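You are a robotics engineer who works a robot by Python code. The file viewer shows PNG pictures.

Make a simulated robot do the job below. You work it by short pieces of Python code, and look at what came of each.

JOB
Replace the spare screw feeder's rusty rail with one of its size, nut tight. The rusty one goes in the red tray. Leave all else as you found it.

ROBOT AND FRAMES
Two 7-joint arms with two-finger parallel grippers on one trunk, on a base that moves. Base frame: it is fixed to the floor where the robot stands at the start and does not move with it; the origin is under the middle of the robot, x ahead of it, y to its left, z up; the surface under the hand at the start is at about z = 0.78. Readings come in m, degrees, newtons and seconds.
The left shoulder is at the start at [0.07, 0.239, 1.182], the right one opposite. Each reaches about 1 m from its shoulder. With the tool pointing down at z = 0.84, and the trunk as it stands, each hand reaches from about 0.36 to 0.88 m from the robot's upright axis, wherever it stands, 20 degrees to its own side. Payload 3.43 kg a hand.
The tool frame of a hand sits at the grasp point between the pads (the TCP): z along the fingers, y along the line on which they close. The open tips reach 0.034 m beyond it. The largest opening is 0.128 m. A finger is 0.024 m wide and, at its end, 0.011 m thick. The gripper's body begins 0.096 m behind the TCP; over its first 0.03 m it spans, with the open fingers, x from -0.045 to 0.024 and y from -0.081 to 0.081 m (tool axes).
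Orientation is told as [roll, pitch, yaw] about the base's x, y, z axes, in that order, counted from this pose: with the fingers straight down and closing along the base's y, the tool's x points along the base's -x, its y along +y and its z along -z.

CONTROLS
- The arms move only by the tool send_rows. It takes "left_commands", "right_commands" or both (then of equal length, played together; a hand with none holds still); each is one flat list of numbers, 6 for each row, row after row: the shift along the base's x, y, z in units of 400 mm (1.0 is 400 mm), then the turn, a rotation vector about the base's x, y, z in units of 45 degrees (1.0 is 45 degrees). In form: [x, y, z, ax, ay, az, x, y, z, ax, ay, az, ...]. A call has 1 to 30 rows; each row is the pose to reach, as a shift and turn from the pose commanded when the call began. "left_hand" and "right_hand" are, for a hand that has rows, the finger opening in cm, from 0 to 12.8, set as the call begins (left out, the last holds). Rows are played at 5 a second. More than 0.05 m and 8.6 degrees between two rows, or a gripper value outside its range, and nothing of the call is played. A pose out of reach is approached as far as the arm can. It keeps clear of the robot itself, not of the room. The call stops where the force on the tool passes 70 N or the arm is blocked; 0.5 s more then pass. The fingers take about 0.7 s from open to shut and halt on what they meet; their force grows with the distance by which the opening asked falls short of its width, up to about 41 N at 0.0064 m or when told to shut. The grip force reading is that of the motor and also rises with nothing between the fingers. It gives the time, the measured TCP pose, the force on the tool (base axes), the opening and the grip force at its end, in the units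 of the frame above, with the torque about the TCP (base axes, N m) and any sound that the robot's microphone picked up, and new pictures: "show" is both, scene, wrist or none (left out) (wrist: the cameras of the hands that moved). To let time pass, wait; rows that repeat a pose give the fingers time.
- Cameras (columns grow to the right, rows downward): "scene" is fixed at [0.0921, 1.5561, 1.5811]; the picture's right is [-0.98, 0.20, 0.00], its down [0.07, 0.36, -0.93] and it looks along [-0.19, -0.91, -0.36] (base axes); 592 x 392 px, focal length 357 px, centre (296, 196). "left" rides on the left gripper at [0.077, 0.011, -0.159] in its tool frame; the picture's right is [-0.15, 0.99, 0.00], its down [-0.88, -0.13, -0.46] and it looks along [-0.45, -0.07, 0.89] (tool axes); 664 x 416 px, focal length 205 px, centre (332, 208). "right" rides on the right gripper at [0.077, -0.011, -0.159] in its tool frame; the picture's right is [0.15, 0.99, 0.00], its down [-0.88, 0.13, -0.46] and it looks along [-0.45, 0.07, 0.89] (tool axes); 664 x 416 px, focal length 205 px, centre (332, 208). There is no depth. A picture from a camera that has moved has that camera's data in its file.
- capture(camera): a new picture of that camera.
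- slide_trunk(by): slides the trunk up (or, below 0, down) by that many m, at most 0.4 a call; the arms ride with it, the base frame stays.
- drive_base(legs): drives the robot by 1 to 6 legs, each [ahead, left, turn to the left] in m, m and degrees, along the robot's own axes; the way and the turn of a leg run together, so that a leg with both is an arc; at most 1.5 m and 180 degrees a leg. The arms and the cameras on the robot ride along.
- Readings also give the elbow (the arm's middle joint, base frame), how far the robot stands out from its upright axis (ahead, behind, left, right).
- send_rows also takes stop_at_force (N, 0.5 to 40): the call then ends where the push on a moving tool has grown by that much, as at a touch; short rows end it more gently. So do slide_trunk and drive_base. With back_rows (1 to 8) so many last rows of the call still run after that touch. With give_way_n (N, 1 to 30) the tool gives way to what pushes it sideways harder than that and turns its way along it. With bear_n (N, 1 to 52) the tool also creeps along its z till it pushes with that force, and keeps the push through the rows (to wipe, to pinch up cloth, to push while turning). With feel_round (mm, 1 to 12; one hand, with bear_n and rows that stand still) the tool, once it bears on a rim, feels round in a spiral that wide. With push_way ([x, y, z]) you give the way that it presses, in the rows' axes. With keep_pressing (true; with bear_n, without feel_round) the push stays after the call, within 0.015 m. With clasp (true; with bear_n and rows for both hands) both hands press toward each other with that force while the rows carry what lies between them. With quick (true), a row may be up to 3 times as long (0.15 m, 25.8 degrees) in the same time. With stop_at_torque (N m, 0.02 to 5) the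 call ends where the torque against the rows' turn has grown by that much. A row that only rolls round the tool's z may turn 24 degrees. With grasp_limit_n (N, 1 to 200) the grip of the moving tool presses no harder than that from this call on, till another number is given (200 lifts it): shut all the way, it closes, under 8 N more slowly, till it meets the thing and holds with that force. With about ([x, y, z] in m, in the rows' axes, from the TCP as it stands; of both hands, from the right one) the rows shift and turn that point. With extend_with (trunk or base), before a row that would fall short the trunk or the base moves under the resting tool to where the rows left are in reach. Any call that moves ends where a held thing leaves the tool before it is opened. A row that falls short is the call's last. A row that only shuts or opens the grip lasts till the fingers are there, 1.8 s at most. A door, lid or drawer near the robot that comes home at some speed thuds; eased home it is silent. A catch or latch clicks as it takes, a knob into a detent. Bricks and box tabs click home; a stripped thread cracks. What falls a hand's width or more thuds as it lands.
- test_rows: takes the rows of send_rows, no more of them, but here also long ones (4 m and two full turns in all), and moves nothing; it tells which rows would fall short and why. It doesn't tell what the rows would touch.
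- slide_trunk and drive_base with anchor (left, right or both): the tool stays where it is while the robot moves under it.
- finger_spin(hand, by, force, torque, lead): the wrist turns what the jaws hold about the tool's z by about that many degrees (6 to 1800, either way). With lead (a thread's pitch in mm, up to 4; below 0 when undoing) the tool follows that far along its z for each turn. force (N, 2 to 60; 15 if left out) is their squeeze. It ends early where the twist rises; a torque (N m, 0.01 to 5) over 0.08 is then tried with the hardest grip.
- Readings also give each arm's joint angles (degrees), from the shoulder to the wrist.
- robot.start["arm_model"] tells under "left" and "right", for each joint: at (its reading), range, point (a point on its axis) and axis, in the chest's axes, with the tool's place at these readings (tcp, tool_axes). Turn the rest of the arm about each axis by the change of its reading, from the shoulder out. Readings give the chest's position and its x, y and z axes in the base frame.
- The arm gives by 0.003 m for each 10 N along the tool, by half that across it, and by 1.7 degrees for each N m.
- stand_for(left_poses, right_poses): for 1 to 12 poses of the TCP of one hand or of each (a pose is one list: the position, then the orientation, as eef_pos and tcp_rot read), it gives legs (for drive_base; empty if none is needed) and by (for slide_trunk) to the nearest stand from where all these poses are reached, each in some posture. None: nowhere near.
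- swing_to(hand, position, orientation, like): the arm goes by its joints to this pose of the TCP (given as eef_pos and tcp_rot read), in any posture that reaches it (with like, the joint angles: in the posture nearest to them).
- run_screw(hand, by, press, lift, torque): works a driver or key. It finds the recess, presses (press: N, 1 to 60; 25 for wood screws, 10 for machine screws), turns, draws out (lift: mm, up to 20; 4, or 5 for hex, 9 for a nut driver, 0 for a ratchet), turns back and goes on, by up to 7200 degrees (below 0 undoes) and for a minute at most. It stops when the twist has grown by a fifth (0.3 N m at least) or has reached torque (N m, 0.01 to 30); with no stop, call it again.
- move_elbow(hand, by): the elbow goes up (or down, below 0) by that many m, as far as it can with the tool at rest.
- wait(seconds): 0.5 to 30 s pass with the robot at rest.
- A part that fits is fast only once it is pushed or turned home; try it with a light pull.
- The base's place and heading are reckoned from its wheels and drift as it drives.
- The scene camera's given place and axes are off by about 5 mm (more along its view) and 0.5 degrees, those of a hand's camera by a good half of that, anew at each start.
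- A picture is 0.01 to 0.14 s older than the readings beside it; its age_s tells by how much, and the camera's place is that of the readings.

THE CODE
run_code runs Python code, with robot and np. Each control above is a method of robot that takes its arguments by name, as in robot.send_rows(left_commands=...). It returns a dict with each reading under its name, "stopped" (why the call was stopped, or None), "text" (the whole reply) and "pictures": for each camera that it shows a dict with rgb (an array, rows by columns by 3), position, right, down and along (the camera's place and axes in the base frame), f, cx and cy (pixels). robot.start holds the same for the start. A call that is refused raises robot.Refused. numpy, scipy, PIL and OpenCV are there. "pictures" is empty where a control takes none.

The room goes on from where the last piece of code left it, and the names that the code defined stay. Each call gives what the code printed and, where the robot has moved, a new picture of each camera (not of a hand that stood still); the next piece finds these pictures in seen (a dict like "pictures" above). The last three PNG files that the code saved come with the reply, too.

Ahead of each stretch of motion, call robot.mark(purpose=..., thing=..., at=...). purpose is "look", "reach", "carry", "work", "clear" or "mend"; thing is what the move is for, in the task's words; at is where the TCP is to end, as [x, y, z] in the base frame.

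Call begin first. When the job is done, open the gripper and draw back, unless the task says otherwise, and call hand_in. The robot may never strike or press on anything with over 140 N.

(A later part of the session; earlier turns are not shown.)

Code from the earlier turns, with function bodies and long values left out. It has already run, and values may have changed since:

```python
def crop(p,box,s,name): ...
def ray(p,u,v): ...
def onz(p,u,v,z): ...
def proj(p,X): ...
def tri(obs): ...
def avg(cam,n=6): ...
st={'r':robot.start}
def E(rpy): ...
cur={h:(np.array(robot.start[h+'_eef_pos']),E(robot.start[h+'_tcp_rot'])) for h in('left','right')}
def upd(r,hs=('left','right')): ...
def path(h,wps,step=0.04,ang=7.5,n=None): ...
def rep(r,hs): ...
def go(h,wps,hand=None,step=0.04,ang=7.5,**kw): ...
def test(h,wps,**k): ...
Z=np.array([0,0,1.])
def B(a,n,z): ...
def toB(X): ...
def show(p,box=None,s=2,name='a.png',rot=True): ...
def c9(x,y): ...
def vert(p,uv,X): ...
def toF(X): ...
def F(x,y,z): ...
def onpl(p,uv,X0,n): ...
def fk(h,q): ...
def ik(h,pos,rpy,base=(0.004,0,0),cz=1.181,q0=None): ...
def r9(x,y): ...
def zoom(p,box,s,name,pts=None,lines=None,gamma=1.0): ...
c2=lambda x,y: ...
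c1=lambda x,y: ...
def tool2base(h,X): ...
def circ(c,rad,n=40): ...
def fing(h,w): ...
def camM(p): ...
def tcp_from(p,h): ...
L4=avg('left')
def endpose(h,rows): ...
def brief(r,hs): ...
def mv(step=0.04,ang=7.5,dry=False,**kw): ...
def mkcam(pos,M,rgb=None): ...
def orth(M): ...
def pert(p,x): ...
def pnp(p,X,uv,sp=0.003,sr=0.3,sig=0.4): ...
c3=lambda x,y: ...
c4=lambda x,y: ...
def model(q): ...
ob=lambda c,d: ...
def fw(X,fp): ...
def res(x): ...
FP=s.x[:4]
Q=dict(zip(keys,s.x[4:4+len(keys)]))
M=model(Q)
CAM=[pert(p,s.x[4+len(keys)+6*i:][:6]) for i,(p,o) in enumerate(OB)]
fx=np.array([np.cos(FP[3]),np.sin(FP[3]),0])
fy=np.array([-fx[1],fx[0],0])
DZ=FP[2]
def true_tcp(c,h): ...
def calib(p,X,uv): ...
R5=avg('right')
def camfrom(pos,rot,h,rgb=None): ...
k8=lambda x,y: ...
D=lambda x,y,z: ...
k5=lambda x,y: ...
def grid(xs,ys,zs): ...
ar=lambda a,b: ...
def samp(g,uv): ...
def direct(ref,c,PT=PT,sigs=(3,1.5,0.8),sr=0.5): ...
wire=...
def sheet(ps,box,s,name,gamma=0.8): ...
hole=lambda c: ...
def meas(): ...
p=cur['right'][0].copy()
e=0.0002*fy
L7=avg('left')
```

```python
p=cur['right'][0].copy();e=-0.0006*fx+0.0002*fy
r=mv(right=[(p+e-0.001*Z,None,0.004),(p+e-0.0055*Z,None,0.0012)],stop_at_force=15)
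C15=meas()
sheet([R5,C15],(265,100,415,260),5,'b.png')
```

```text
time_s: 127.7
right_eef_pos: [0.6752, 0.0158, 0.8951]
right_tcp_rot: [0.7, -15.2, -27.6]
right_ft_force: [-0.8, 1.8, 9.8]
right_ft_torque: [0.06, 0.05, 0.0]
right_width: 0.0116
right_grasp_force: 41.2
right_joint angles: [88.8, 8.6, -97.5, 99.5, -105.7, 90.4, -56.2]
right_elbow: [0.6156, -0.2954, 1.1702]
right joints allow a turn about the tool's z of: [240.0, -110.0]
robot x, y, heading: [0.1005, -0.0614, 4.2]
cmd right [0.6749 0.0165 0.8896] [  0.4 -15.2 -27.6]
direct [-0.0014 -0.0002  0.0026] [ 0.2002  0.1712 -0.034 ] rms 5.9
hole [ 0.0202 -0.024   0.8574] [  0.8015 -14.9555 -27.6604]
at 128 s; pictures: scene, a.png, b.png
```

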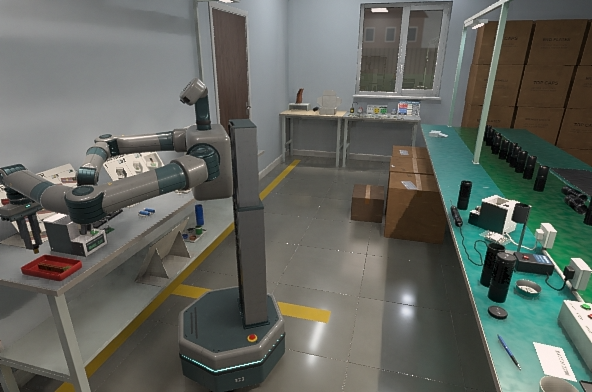

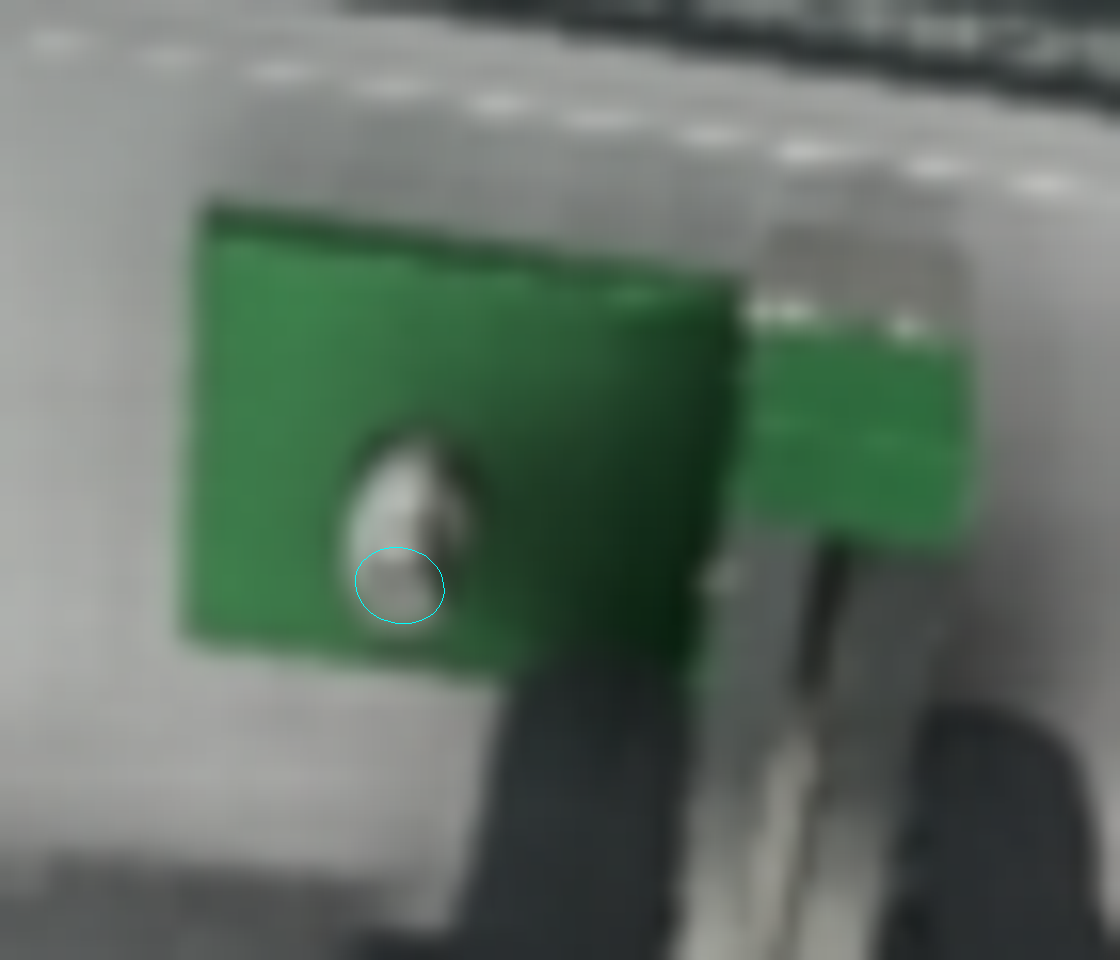

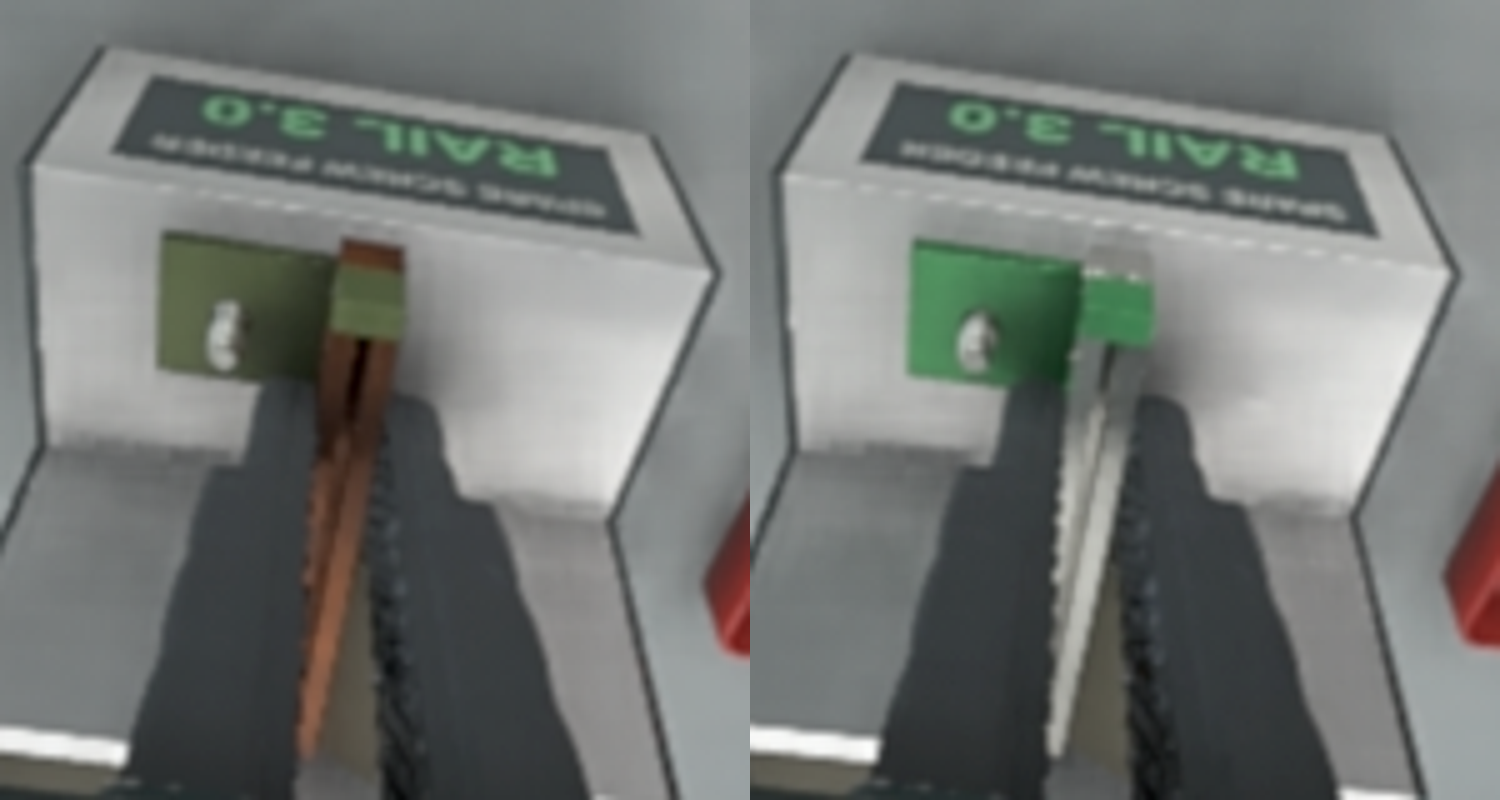

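```python
p=cur['right'][0].copy()
robot.mark(purpose='clear',thing='new rail on the feeder',at=list(p+0.068*Z-0.004*fx))
r=mv(right=[(p+0.0035*Z,None),(p+0.004*Z,None),(p+0.0045*Z,None),(p+0.008*Z,None),(p+0.03*Z,None,0.012),(p+0.068*Z-0.004*fx,None,0.02)],right_hand=2.4)
C16=meas()
zoom(C16,(260,100,400,240),10,'a.png',gamma=0.8,lines=[fw([(0.0075,-0.005,0.0046),(0.0075,-0.0375,0.0046),(0.0348,-0.0375,0.0046),(0.0348,-0.005,0.0046)],FP),fw([(0.0113,0,0.022),(0.1295,0,0.022)],FP)])
L8=avg('left')
k7=lambda x,y:(100+x/10,160+y/10)
zoom(L8,(100,160,230,270),10,'b.png')
```

```text
time_s: 129.7
right_eef_pos: [0.673, 0.016, 0.9562]
right_tcp_rot: [0.1, -14.9, -27.5]
right_ft_force: [0.1, -1.4, -0.3]
right_ft_torque: [0.02, -0.01, 0.0]
right_width: 0.0237
right_grasp_force: 0.1
right_joint angles: [93.6, 8.6, -93.8, 100.1, -99.7, 94.2, -57.1]
right_elbow: [0.6121, -0.2967, 1.2091]
right joints allow a turn about the tool's z of: [230.0, -110.0]
robot x, y, heading: [0.1005, -0.0614, 4.2]
cmd right [0.6713 0.0183 0.9576] [  0.4 -15.2 -27.6]
direct [-0.0002 -0.0009  0.0017] [0.3037 0.4464 0.0043] rms 9.2
hole [ 0.0184 -0.0253  0.9173] [  0.1653 -14.3638 -27.5122]
at 130 s; pictures: scene, right, a.png, b.png
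```

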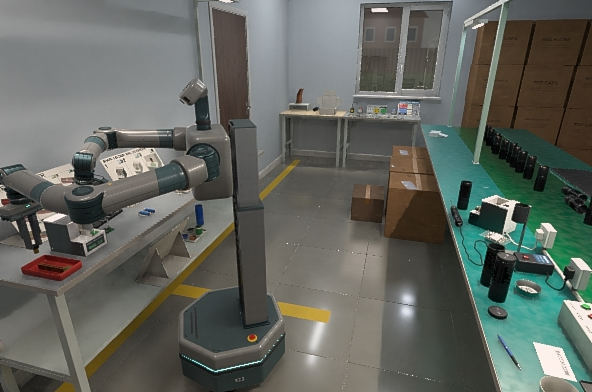

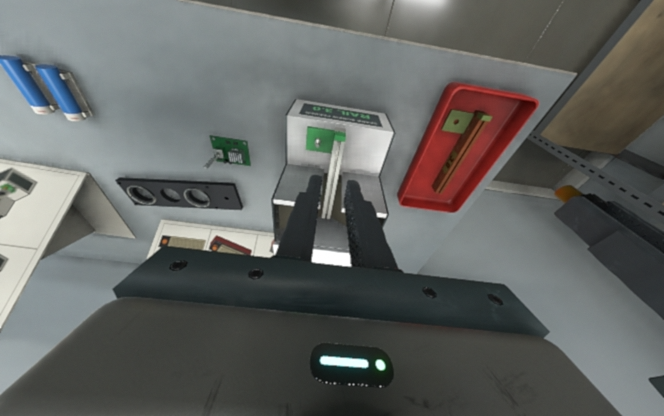

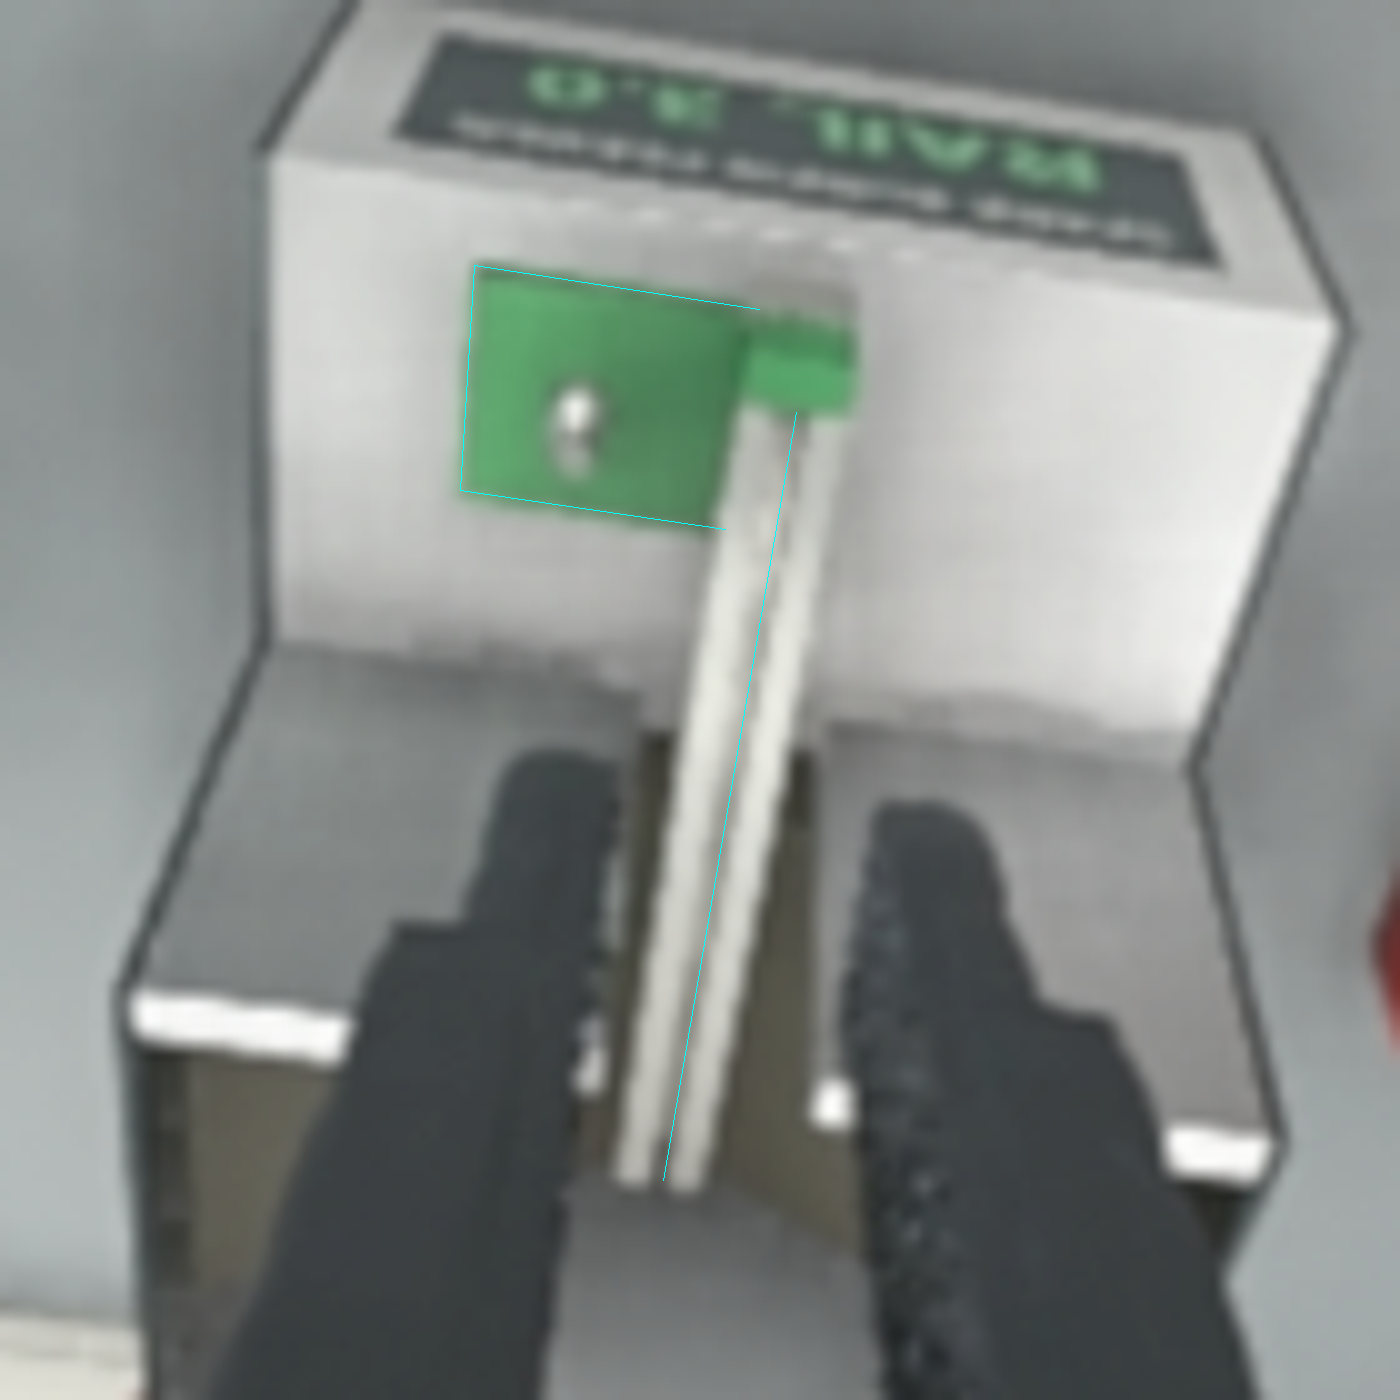

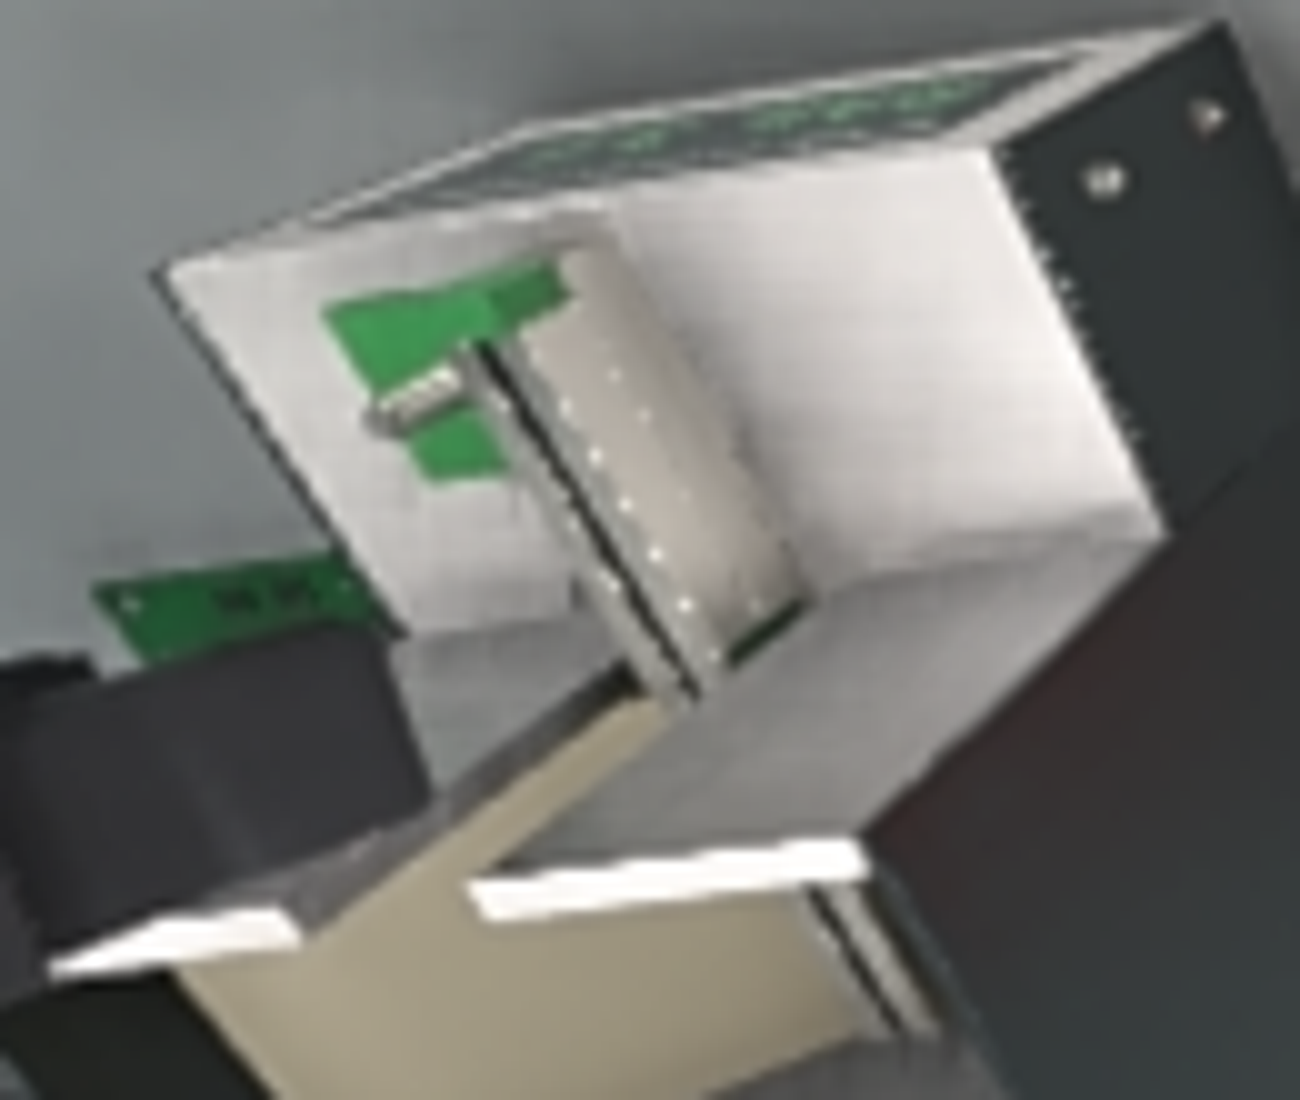

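```python
r=st['r']
o=ob(k7,{'dFR':(164,270),'dFL':(988,152),'bFL':(1224,17),'kL':(1168,537),'wLf':(857,836),'wLb':(874,876),'sLf':(463,882),'sLb':(487,921),'sRf':(280,906),'sRb':(303,946),'kR':(412,635)})
CL8=pnp(camfrom(r['left_eef_pos'],E(r['left_tcp_rot']),'left',L8['rgb']),fw([M[k] for k in o],FP),list(o.values()))
print('tabFR',toF(tri([(CL8,*k7(320,306)),(C16,*k8(474,272))])[0]),'groove front',toF(tri([(CL8,*k7(480,345)),(C16,*k8(794,412))])[0]),'groove rear',toF(tri([(CL8,*k7(900,1037)),(C16,*k8(660,1188))])[0]))
a,b=true_tcp(CL8,'left');print(a,toF(a),b.as_euler('xyz',degrees=True),r['left_eef_pos'])
d=F(0.021,-0.0242,0.940)-a
p=cur['left'][0].copy();q=cur['right'][0].copy()
lw=[(p+d*[0.9,0.9,0],None),(p+d,[0.1,0.2,-28],0.018)]
rw=[(q+0.02*Z-0.03*fy-0.005*fx,None),(F(0.03,-0.29,0.975),[0,-10,-27.5])]
t=mv(left=lw,right=rw,dry=True)
if 'every row' in t:
    robot.mark(purpose='carry',thing='nut back onto the stud',at=list(F(0.021,-0.0242,0.918)))
    r=mv(left=lw,right=rw)
    L9=avg('left');R12=avg('right')
    sheet([L4,L9],(285,130,415,250),6,'a.png',0.7);zoom(R12,(440,130,640,290),7,'b.png',gamma=0.7)
```

```text
pnp d [-0.0004 -0.0005  0.0022] [-0.0414  0.4386  0.0492] rms 0.33
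tabFR [ 0.0077 -0.0374  0.8553] groove front [ 0.0111 -0.0003  0.8726] groove rear [ 0.1314 -0.0004  0.8722]
[0.7716 0.24   0.9636] [0.0145 0.2433 0.9636] [ -0.3397  -0.0303 -27.5499] [0.7731, 0.2405, 0.9619]
9 every row is in reach
time_s: 132.9
left_eef_pos: [0.656, 0.0006, 0.9381]
left_tcp_rot: [0.0, -0.4, -27.6]
left_ft_force: [-0.2, -0.2, -0.4]
left_ft_torque: [-0.01, -0.03, 0.03]
left_width: 0.0242
left_grasp_force: 38.6
left_joint angles: [80.9, 18.9, -79.0, 102.9, 82.9, -99.3, 50.7]
left_elbow: [0.5492, 0.3227, 1.1251]
right_eef_pos: [0.5412, -0.2431, 0.9781]
right_tcp_rot: [0.0, -9.6, -27.1]
right_ft_force: [0.6, -0.4, -0.9]
right_ft_torque: [0.0, -0.01, 0.04]
right_width: 0.0237
right_grasp_force: 0.1
right_joint angles: [95.3, 47.1, -90.2, 141.5, -93.0, 95.1, -54.7]
right_elbow: [0.5183, -0.5592, 1.212]
left joints allow a turn about the tool's z of: [220.0, -120.0]
right joints allow a turn about the tool's z of: [220.0, -110.0]
robot x, y, heading: [0.1005, -0.0614, 4.2]
cmd left [ 0.6572 -0.0059  0.9364] [  0.1   0.2 -28. ]
cmd right [ 0.5392 -0.2403  0.975 ] [  0.  -10.  -27.5]
at 133 s; pictures: scene, right, left, a.png, b.png
```

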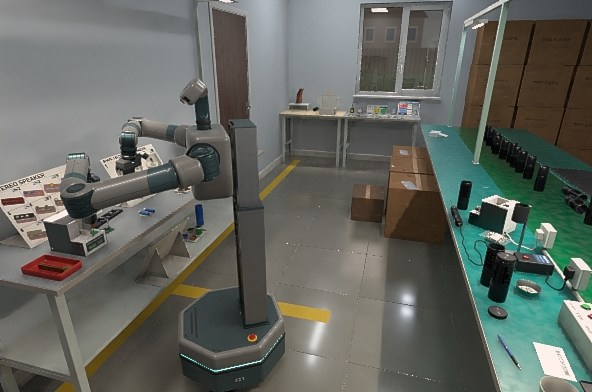

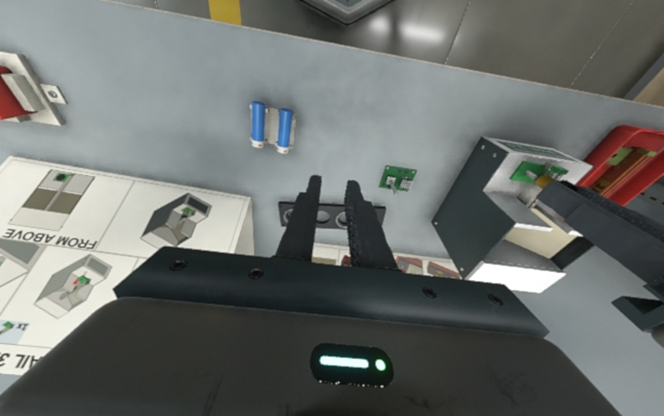

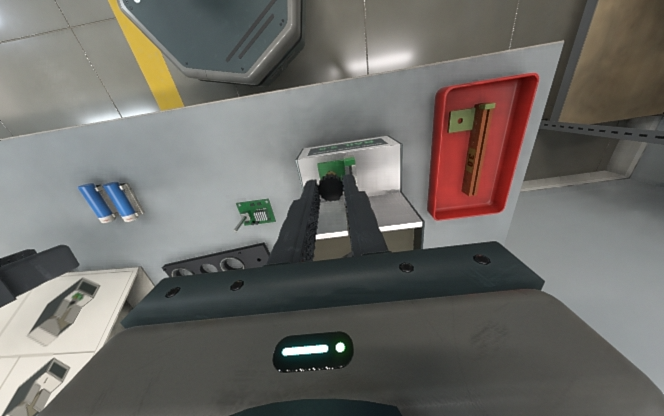

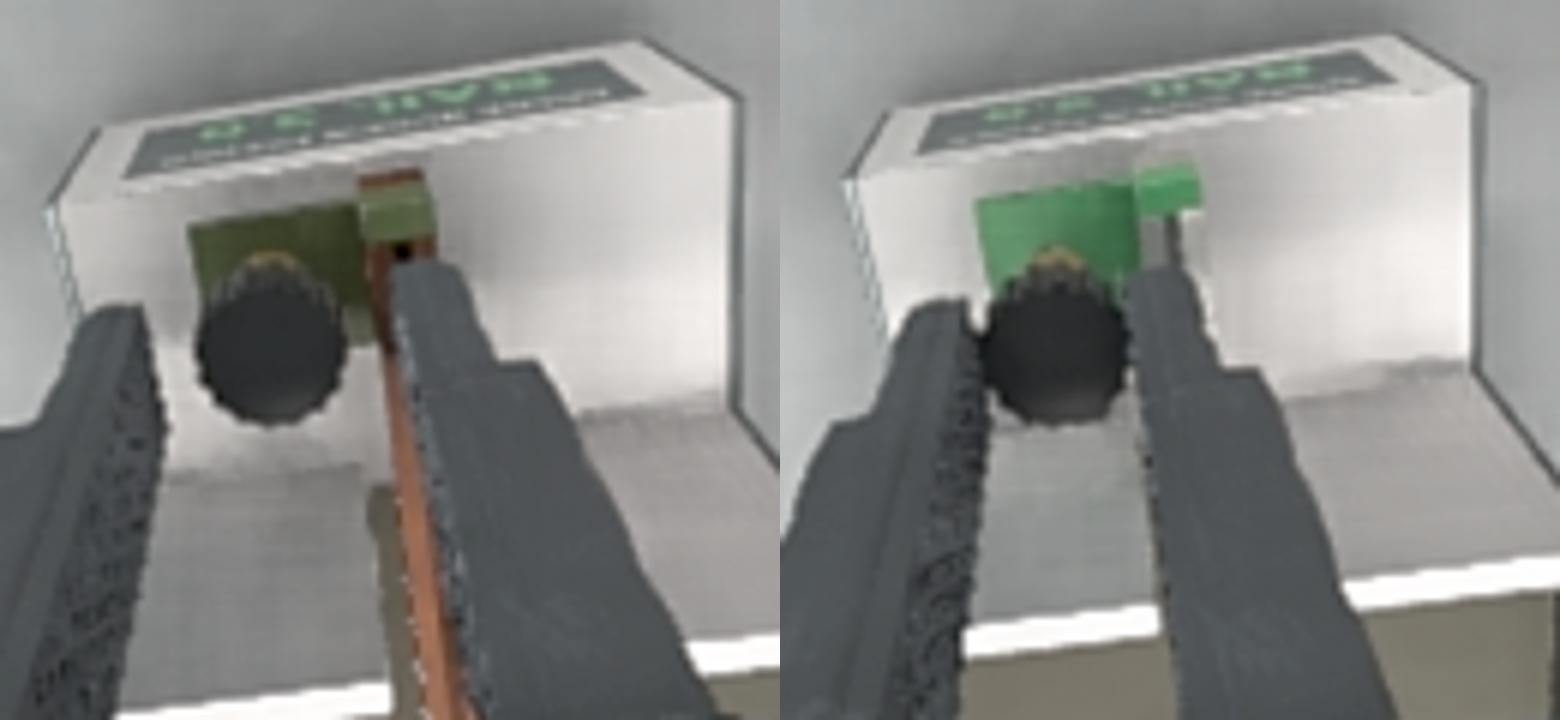

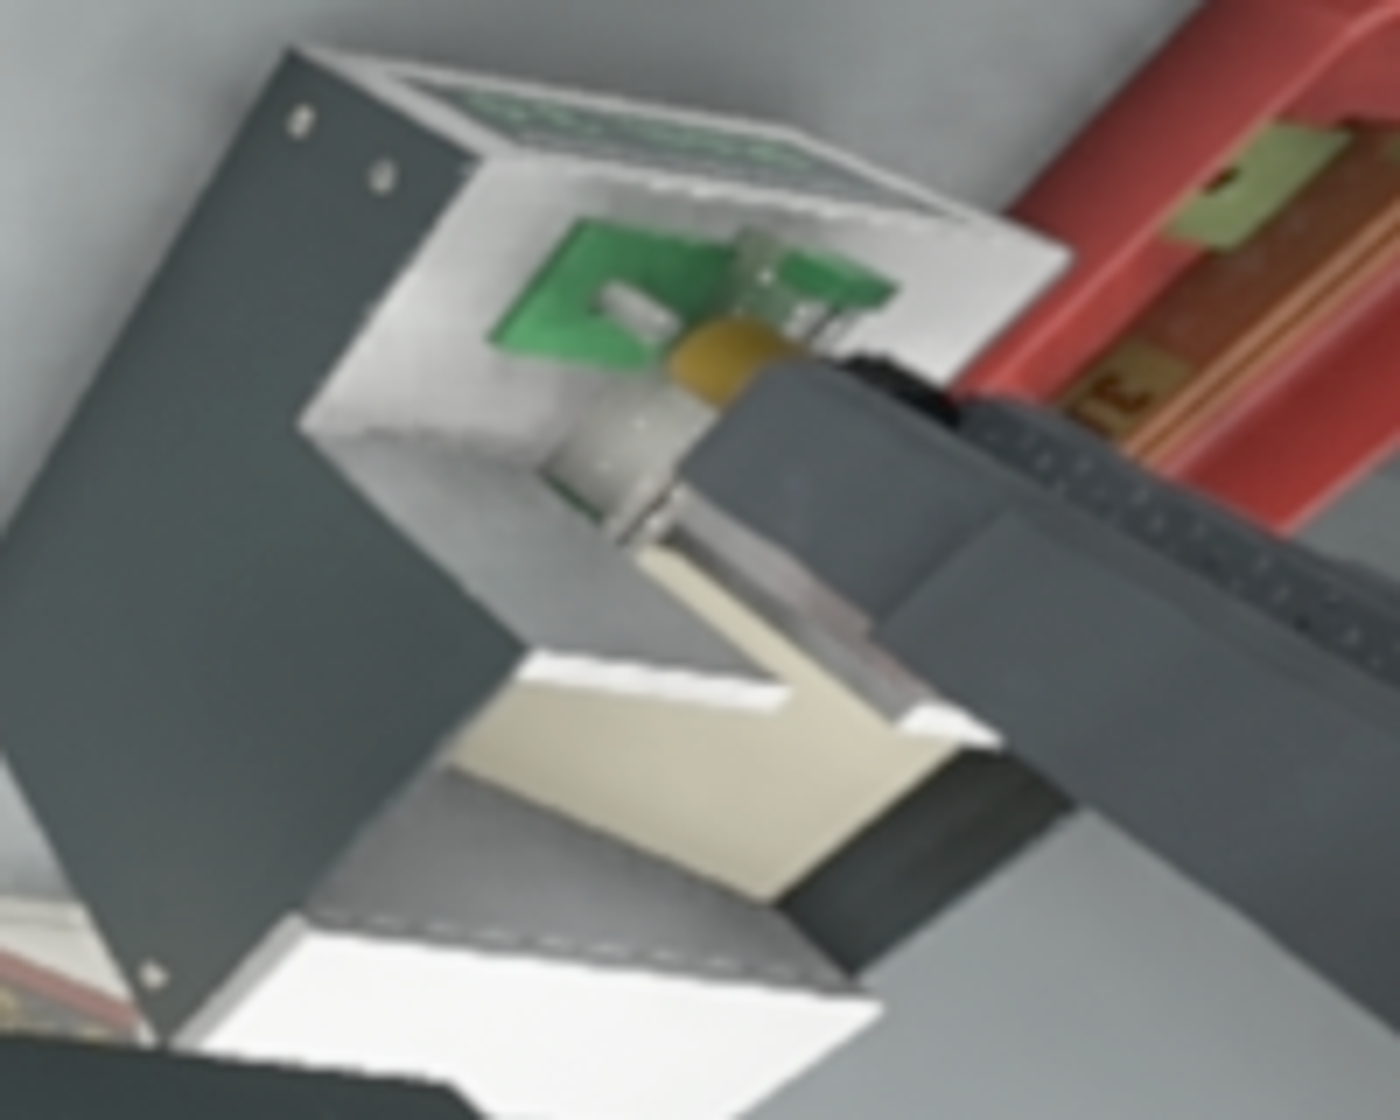

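```python
ls=ar(0.056,0.0665)
PTL=fw(np.vstack([grid([0],ar(-0.065,0.0655),ar(-0.062,-0.004)[::2]),grid(ar(0,0.06),ls,[0]),grid(ar(0,0.018),-ls,[0]),grid([Q['wx']],ls,ar(0,0.072)),grid(ar(Q['wx']-0.002,Q['wx']+0.01),np.r_[ar(-0.032,-0.013),ar(0.03,0.06)],[Q['wh']])]),FP)
AX=F(0.0209,-0.0241,0)
nt=vert(CAM[3],(331.2,189.7),AX);print('nut top then',toF(nt))
Nt=camM(CAM[3]).T@(nt-CAM[3]['position']);Nb=camM(CAM[3]).T@(nt-0.033*Z-CAM[3]['position'])
def measL():
    r=st['r'];im=avg('left',4);c=direct(CAM[2],camfrom(r['left_eef_pos'],E(r['left_tcp_rot']),'left',im['rgb']),PTL,sr=0.3)
    a,b=true_tcp(c,'left');print('nut top',toF(c['position']+camM(c)@Nt),'bottom',toF(c['position']+camM(c)@Nb),'tcp',toF(a),b.as_euler('xyz',degrees=True));return c
CL9=measL()
k12=lambda x,y:(440+x/7,130+y/7);r=st['r']
o=ob(k12,{'dFR':(484,156),'dFL':(1076,256),'bFR':(292,44),'kR':(297,425),'wRf':(538,648),'wRb':(513,682),'sRf':(797,682),'sRb':(773,714),'tabFR':(590,222),'tabBR':(495,347)})
CR=pnp(camfrom(r['right_eef_pos'],E(r['right_tcp_rot']),'right',R12['rgb']),fw([M[k] for k in o],FP),list(o.values()))
nbp=CL9['position']+camM(CL9)@Nb
zoom(CR,(500,150,590,205),15,'a.png',lines=[circ(nbp,0.008),circ(nbp+0.02*Z,0.008),circ(AX+Z*(DZ+0.018),0.0025),circ(AX+Z*(DZ+0.004),0.0025)],gamma=0.7)
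zoom(CL9,(285,125,425,245),9,'b.png',lines=wire[:2]+[circ(nbp,0.008)],gamma=0.7)
```

```text
nut top then [ 0.0204 -0.0241  0.8953]
direct [-0.0009  0.0011  0.0012] [-0.1311  0.2753 -0.209 ] rms 13.0
nut top [ 0.0206 -0.0226  0.9089] bottom [ 0.0204 -0.0227  0.8759] tcp [ 0.0206 -0.0228  0.9392] [ -0.2441  -0.2172 -27.8077]
pnp d [-0.0011  0.0017  0.003 ] [-0.0731  0.2218 -0.0166] rms 0.45
at 133 s; pictures: a.png, b.png
```

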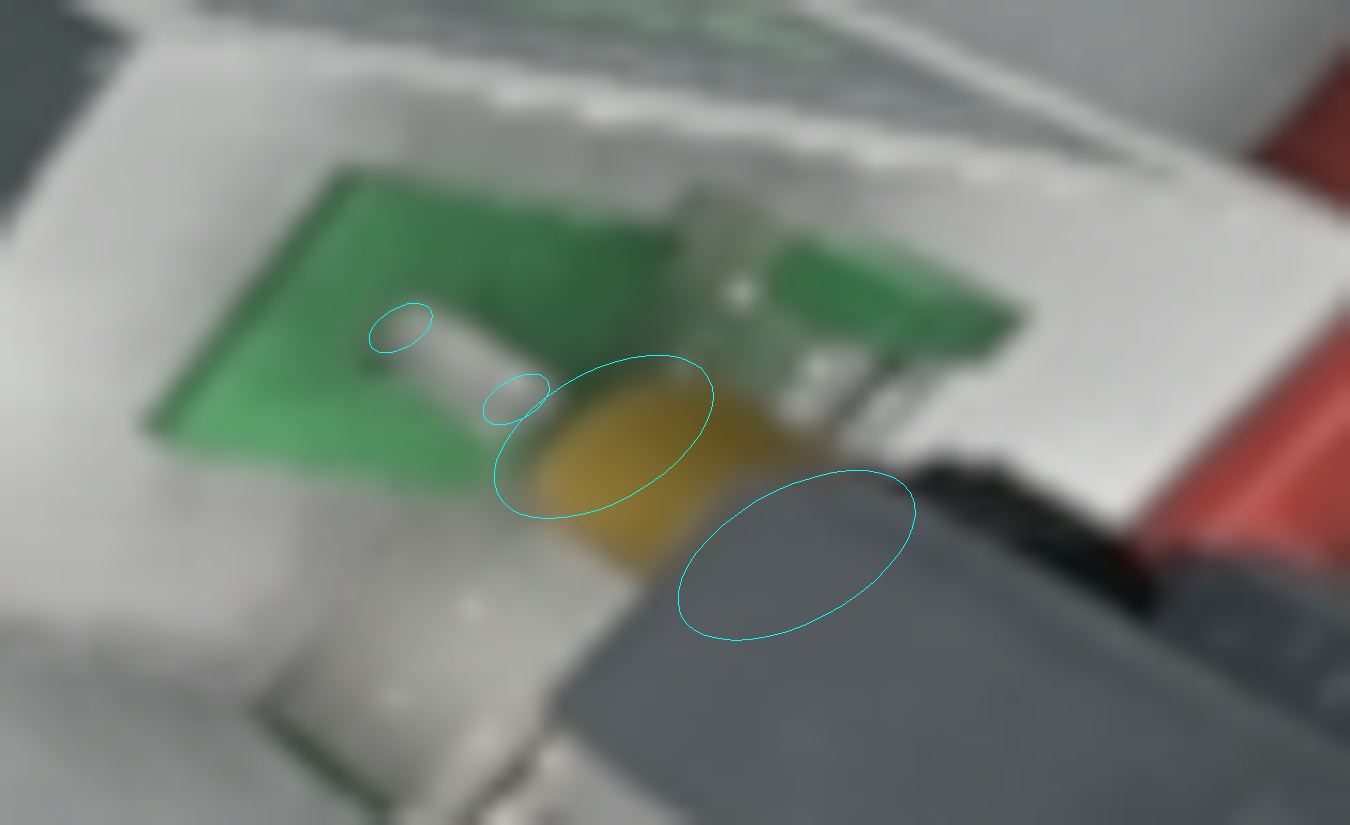

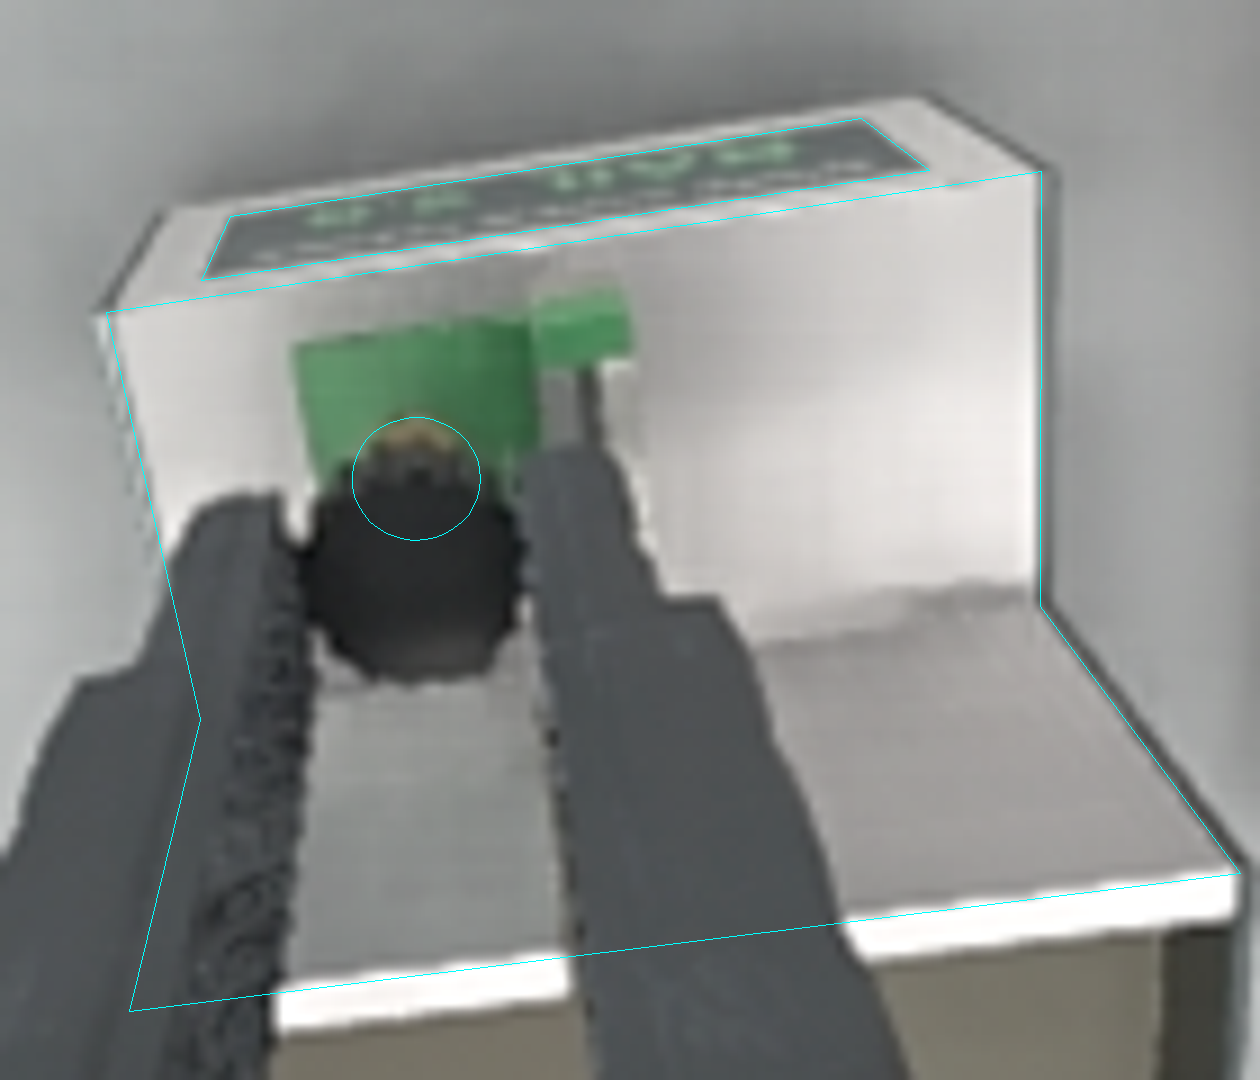

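```python
p=cur['left'][0].copy()
r=mv(left=[(p+0.0006*fx-0.0014*fy-0.006*Z,None,0.004)])
c=measL();e=F(0.0210,-0.0241,0)-(c['position']+camM(c)@Nb);e[2]=0;print('err',e)
if np.linalg.norm(e)<0.0015:
    p=cur['left'][0].copy()
    r=mv(left=[(p+e-0.001*Z,None,0.004),(p+e-0.018*Z,None,0.002)],stop_at_force=5)
    c=measL()
R13=avg('right');zoom(R13,(500,150,590,205),15,'a.png',gamma=0.7)
```

```text
time_s: 134.0
left_eef_pos: [0.6571, -0.0019, 0.9323]
left_tcp_rot: [0.0, -0.4, -27.7]
left_ft_force: [0.1, 0.2, -0.7]
left_ft_torque: [-0.01, 0.0, -0.03]
left_width: 0.0242
left_grasp_force: 39.2
left_joint angles: [80.4, 18.7, -79.4, 102.9, 82.3, -98.9, 50.8]
left_elbow: [0.5523, 0.3211, 1.122]
left joints allow a turn about the tool's z of: [220.0, -120.0]
robot x, y, heading: [0.1005, -0.0614, 4.2]
cmd left [ 0.6571 -0.0074  0.9304] [  0.1   0.2 -28. ]
direct [-0.0019  0.0014  0.0005] [-0.1832  0.5313 -0.1776] rms 12.6
nut top [ 0.021  -0.025   0.9022] bottom [ 0.0207 -0.0252  0.8692] tcp [ 0.0211 -0.025   0.9324] [ -0.4097  -0.0153 -27.8762]
err [0.0008 0.0008 0.    ]
time_s: 136.5
left_eef_pos: [0.657, -0.0016, 0.9177]
left_tcp_rot: [0.1, -0.3, -27.6]
left_ft_force: [0.4, 1.7, 0.4]
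left_ft_torque: [0.12, -0.05, -0.03]
left_width: 0.0241
left_grasp_force: 38.3
left_joint angles: [79.3, 18.7, -80.1, 102.5, 80.9, -98.2, 50.4]
left_elbow: [0.5526, 0.3206, 1.1101]
left joints allow a turn about the tool's z of: [220.0, -120.0]
robot x, y, heading: [0.1005, -0.0613, 4.2]
stopped in row 10 (left hand): the force on the tool changed by as much as was asked; the commanded pose now lies on the row's line, as far along as the tool got
cmd left [ 0.657  -0.0016  0.9177] [  0.1  -0.3 -27.6]
direct [-0.0026  0.0016  0.0012] [-0.06    0.0224 -0.2033] rms 12.5
nut top [ 0.0213 -0.0238  0.8887] bottom [ 0.0212 -0.0238  0.8557] tcp [ 0.0213 -0.0241  0.9189] [  0.0365  -0.3081 -27.803 ]
at 136 s; pictures: scene, left, a.png
```

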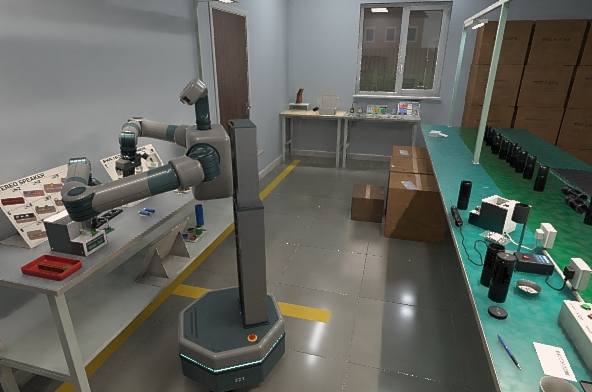

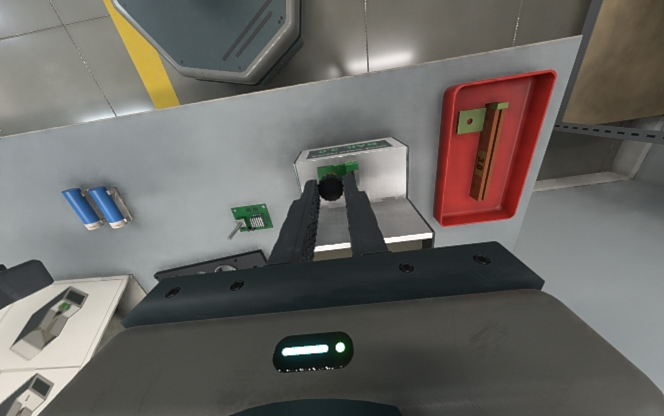

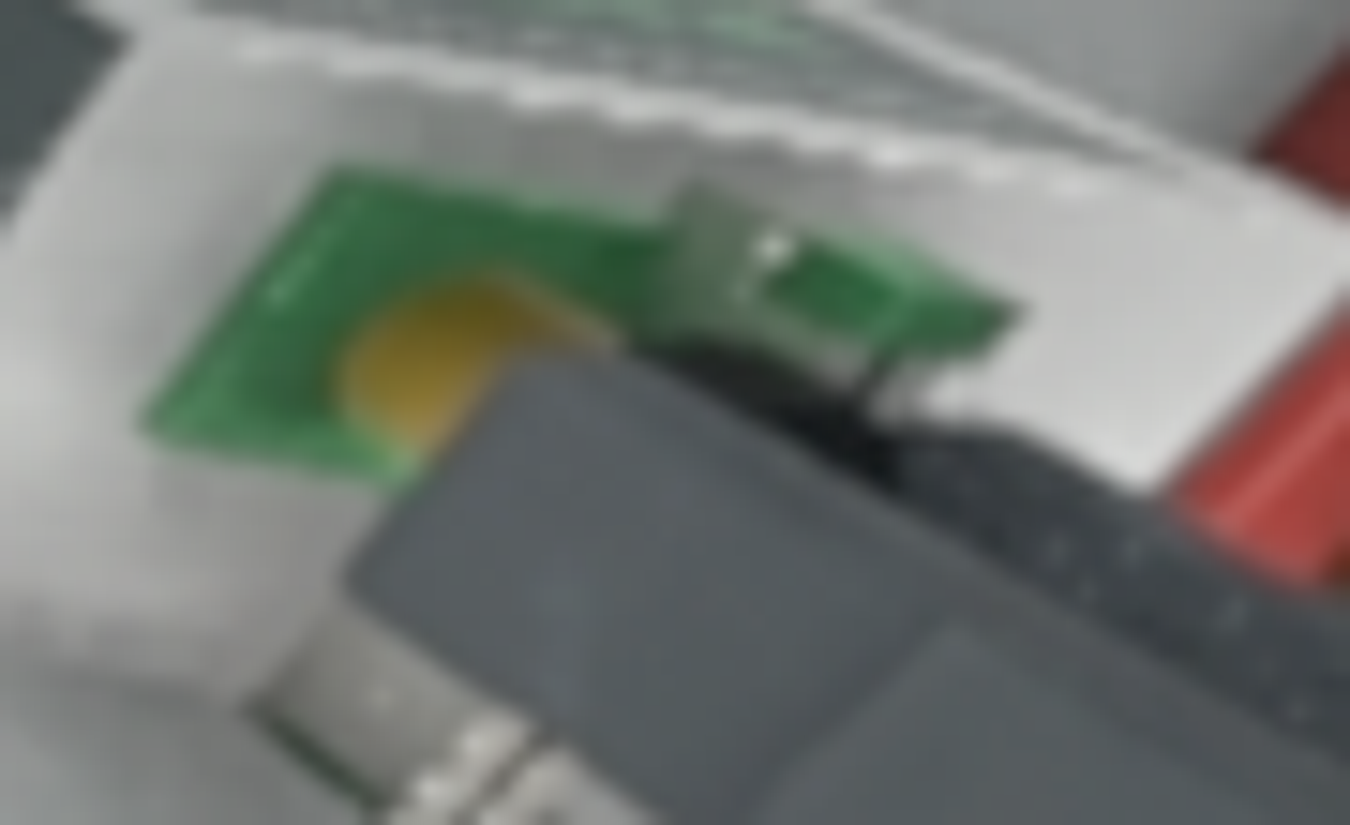

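```python
p=cur['left'][0].copy()
robot.mark(purpose='work',thing='nut, screw it tight',at=list(p-0.004*Z))
r=mv(left=[(p,E([0,0,-100])*cur['left'][1])],ang=8.4,bear_n=3)
upd(r,['left'])
R14=avg('right')
r=robot.finger_spin(hand='left',by=720,force=15,torque=0.5,lead=0.8);upd(r);brief(r,['left'])
R15=avg('right');sheet([R14,R15],(505,150,565,205),13,'a.png',0.7)
```

```text
time_s: 139.5
left_eef_pos: [0.6555, -0.0016, 0.9182]
left_tcp_rot: [-0.1, 0.0, -127.9]
left_ft_force: [-1.0, 2.3, 3.2]
left_ft_torque: [-0.01, -0.03, 0.0]
left_width: 0.0242
left_grasp_force: 38.6
left_joint angles: [81.9, 18.9, -83.5, 102.3, 83.1, -95.3, -49.5]
left_elbow: [0.5489, 0.3189, 1.129]
left joints allow a turn about the tool's z of: [120.0, -220.0]
robot x, y, heading: [0.1005, -0.0614, 4.2]
cmd left [ 0.657  -0.0016  0.9177] [   0.1   -0.3 -127.6]
time_s: 173.6
left_eef_pos: [0.6563, -0.0008, 0.9173]
left_tcp_rot: [-0.5, -0.9, -128.1]
left_ft_force: [-0.6, 0.5, 0.4]
left_mean force: [0.0, 0.54, 0.18]
left_ft_torque: [0.03, 0.0, 0.03]
left_width: 0.0389
left_grasp_force: 0.0
left_joint angles: [74.5, 17.6, -73.7, 101.7, 78.3, -103.7, -51.7]
left_elbow: [0.5468, 0.3117, 1.0815]
robot x, y, heading: [0.1005, -0.0614, 4.2]
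fingers rolled: 720.0
strokes: 6
at 174 s; pictures: scene, left, a.png
```

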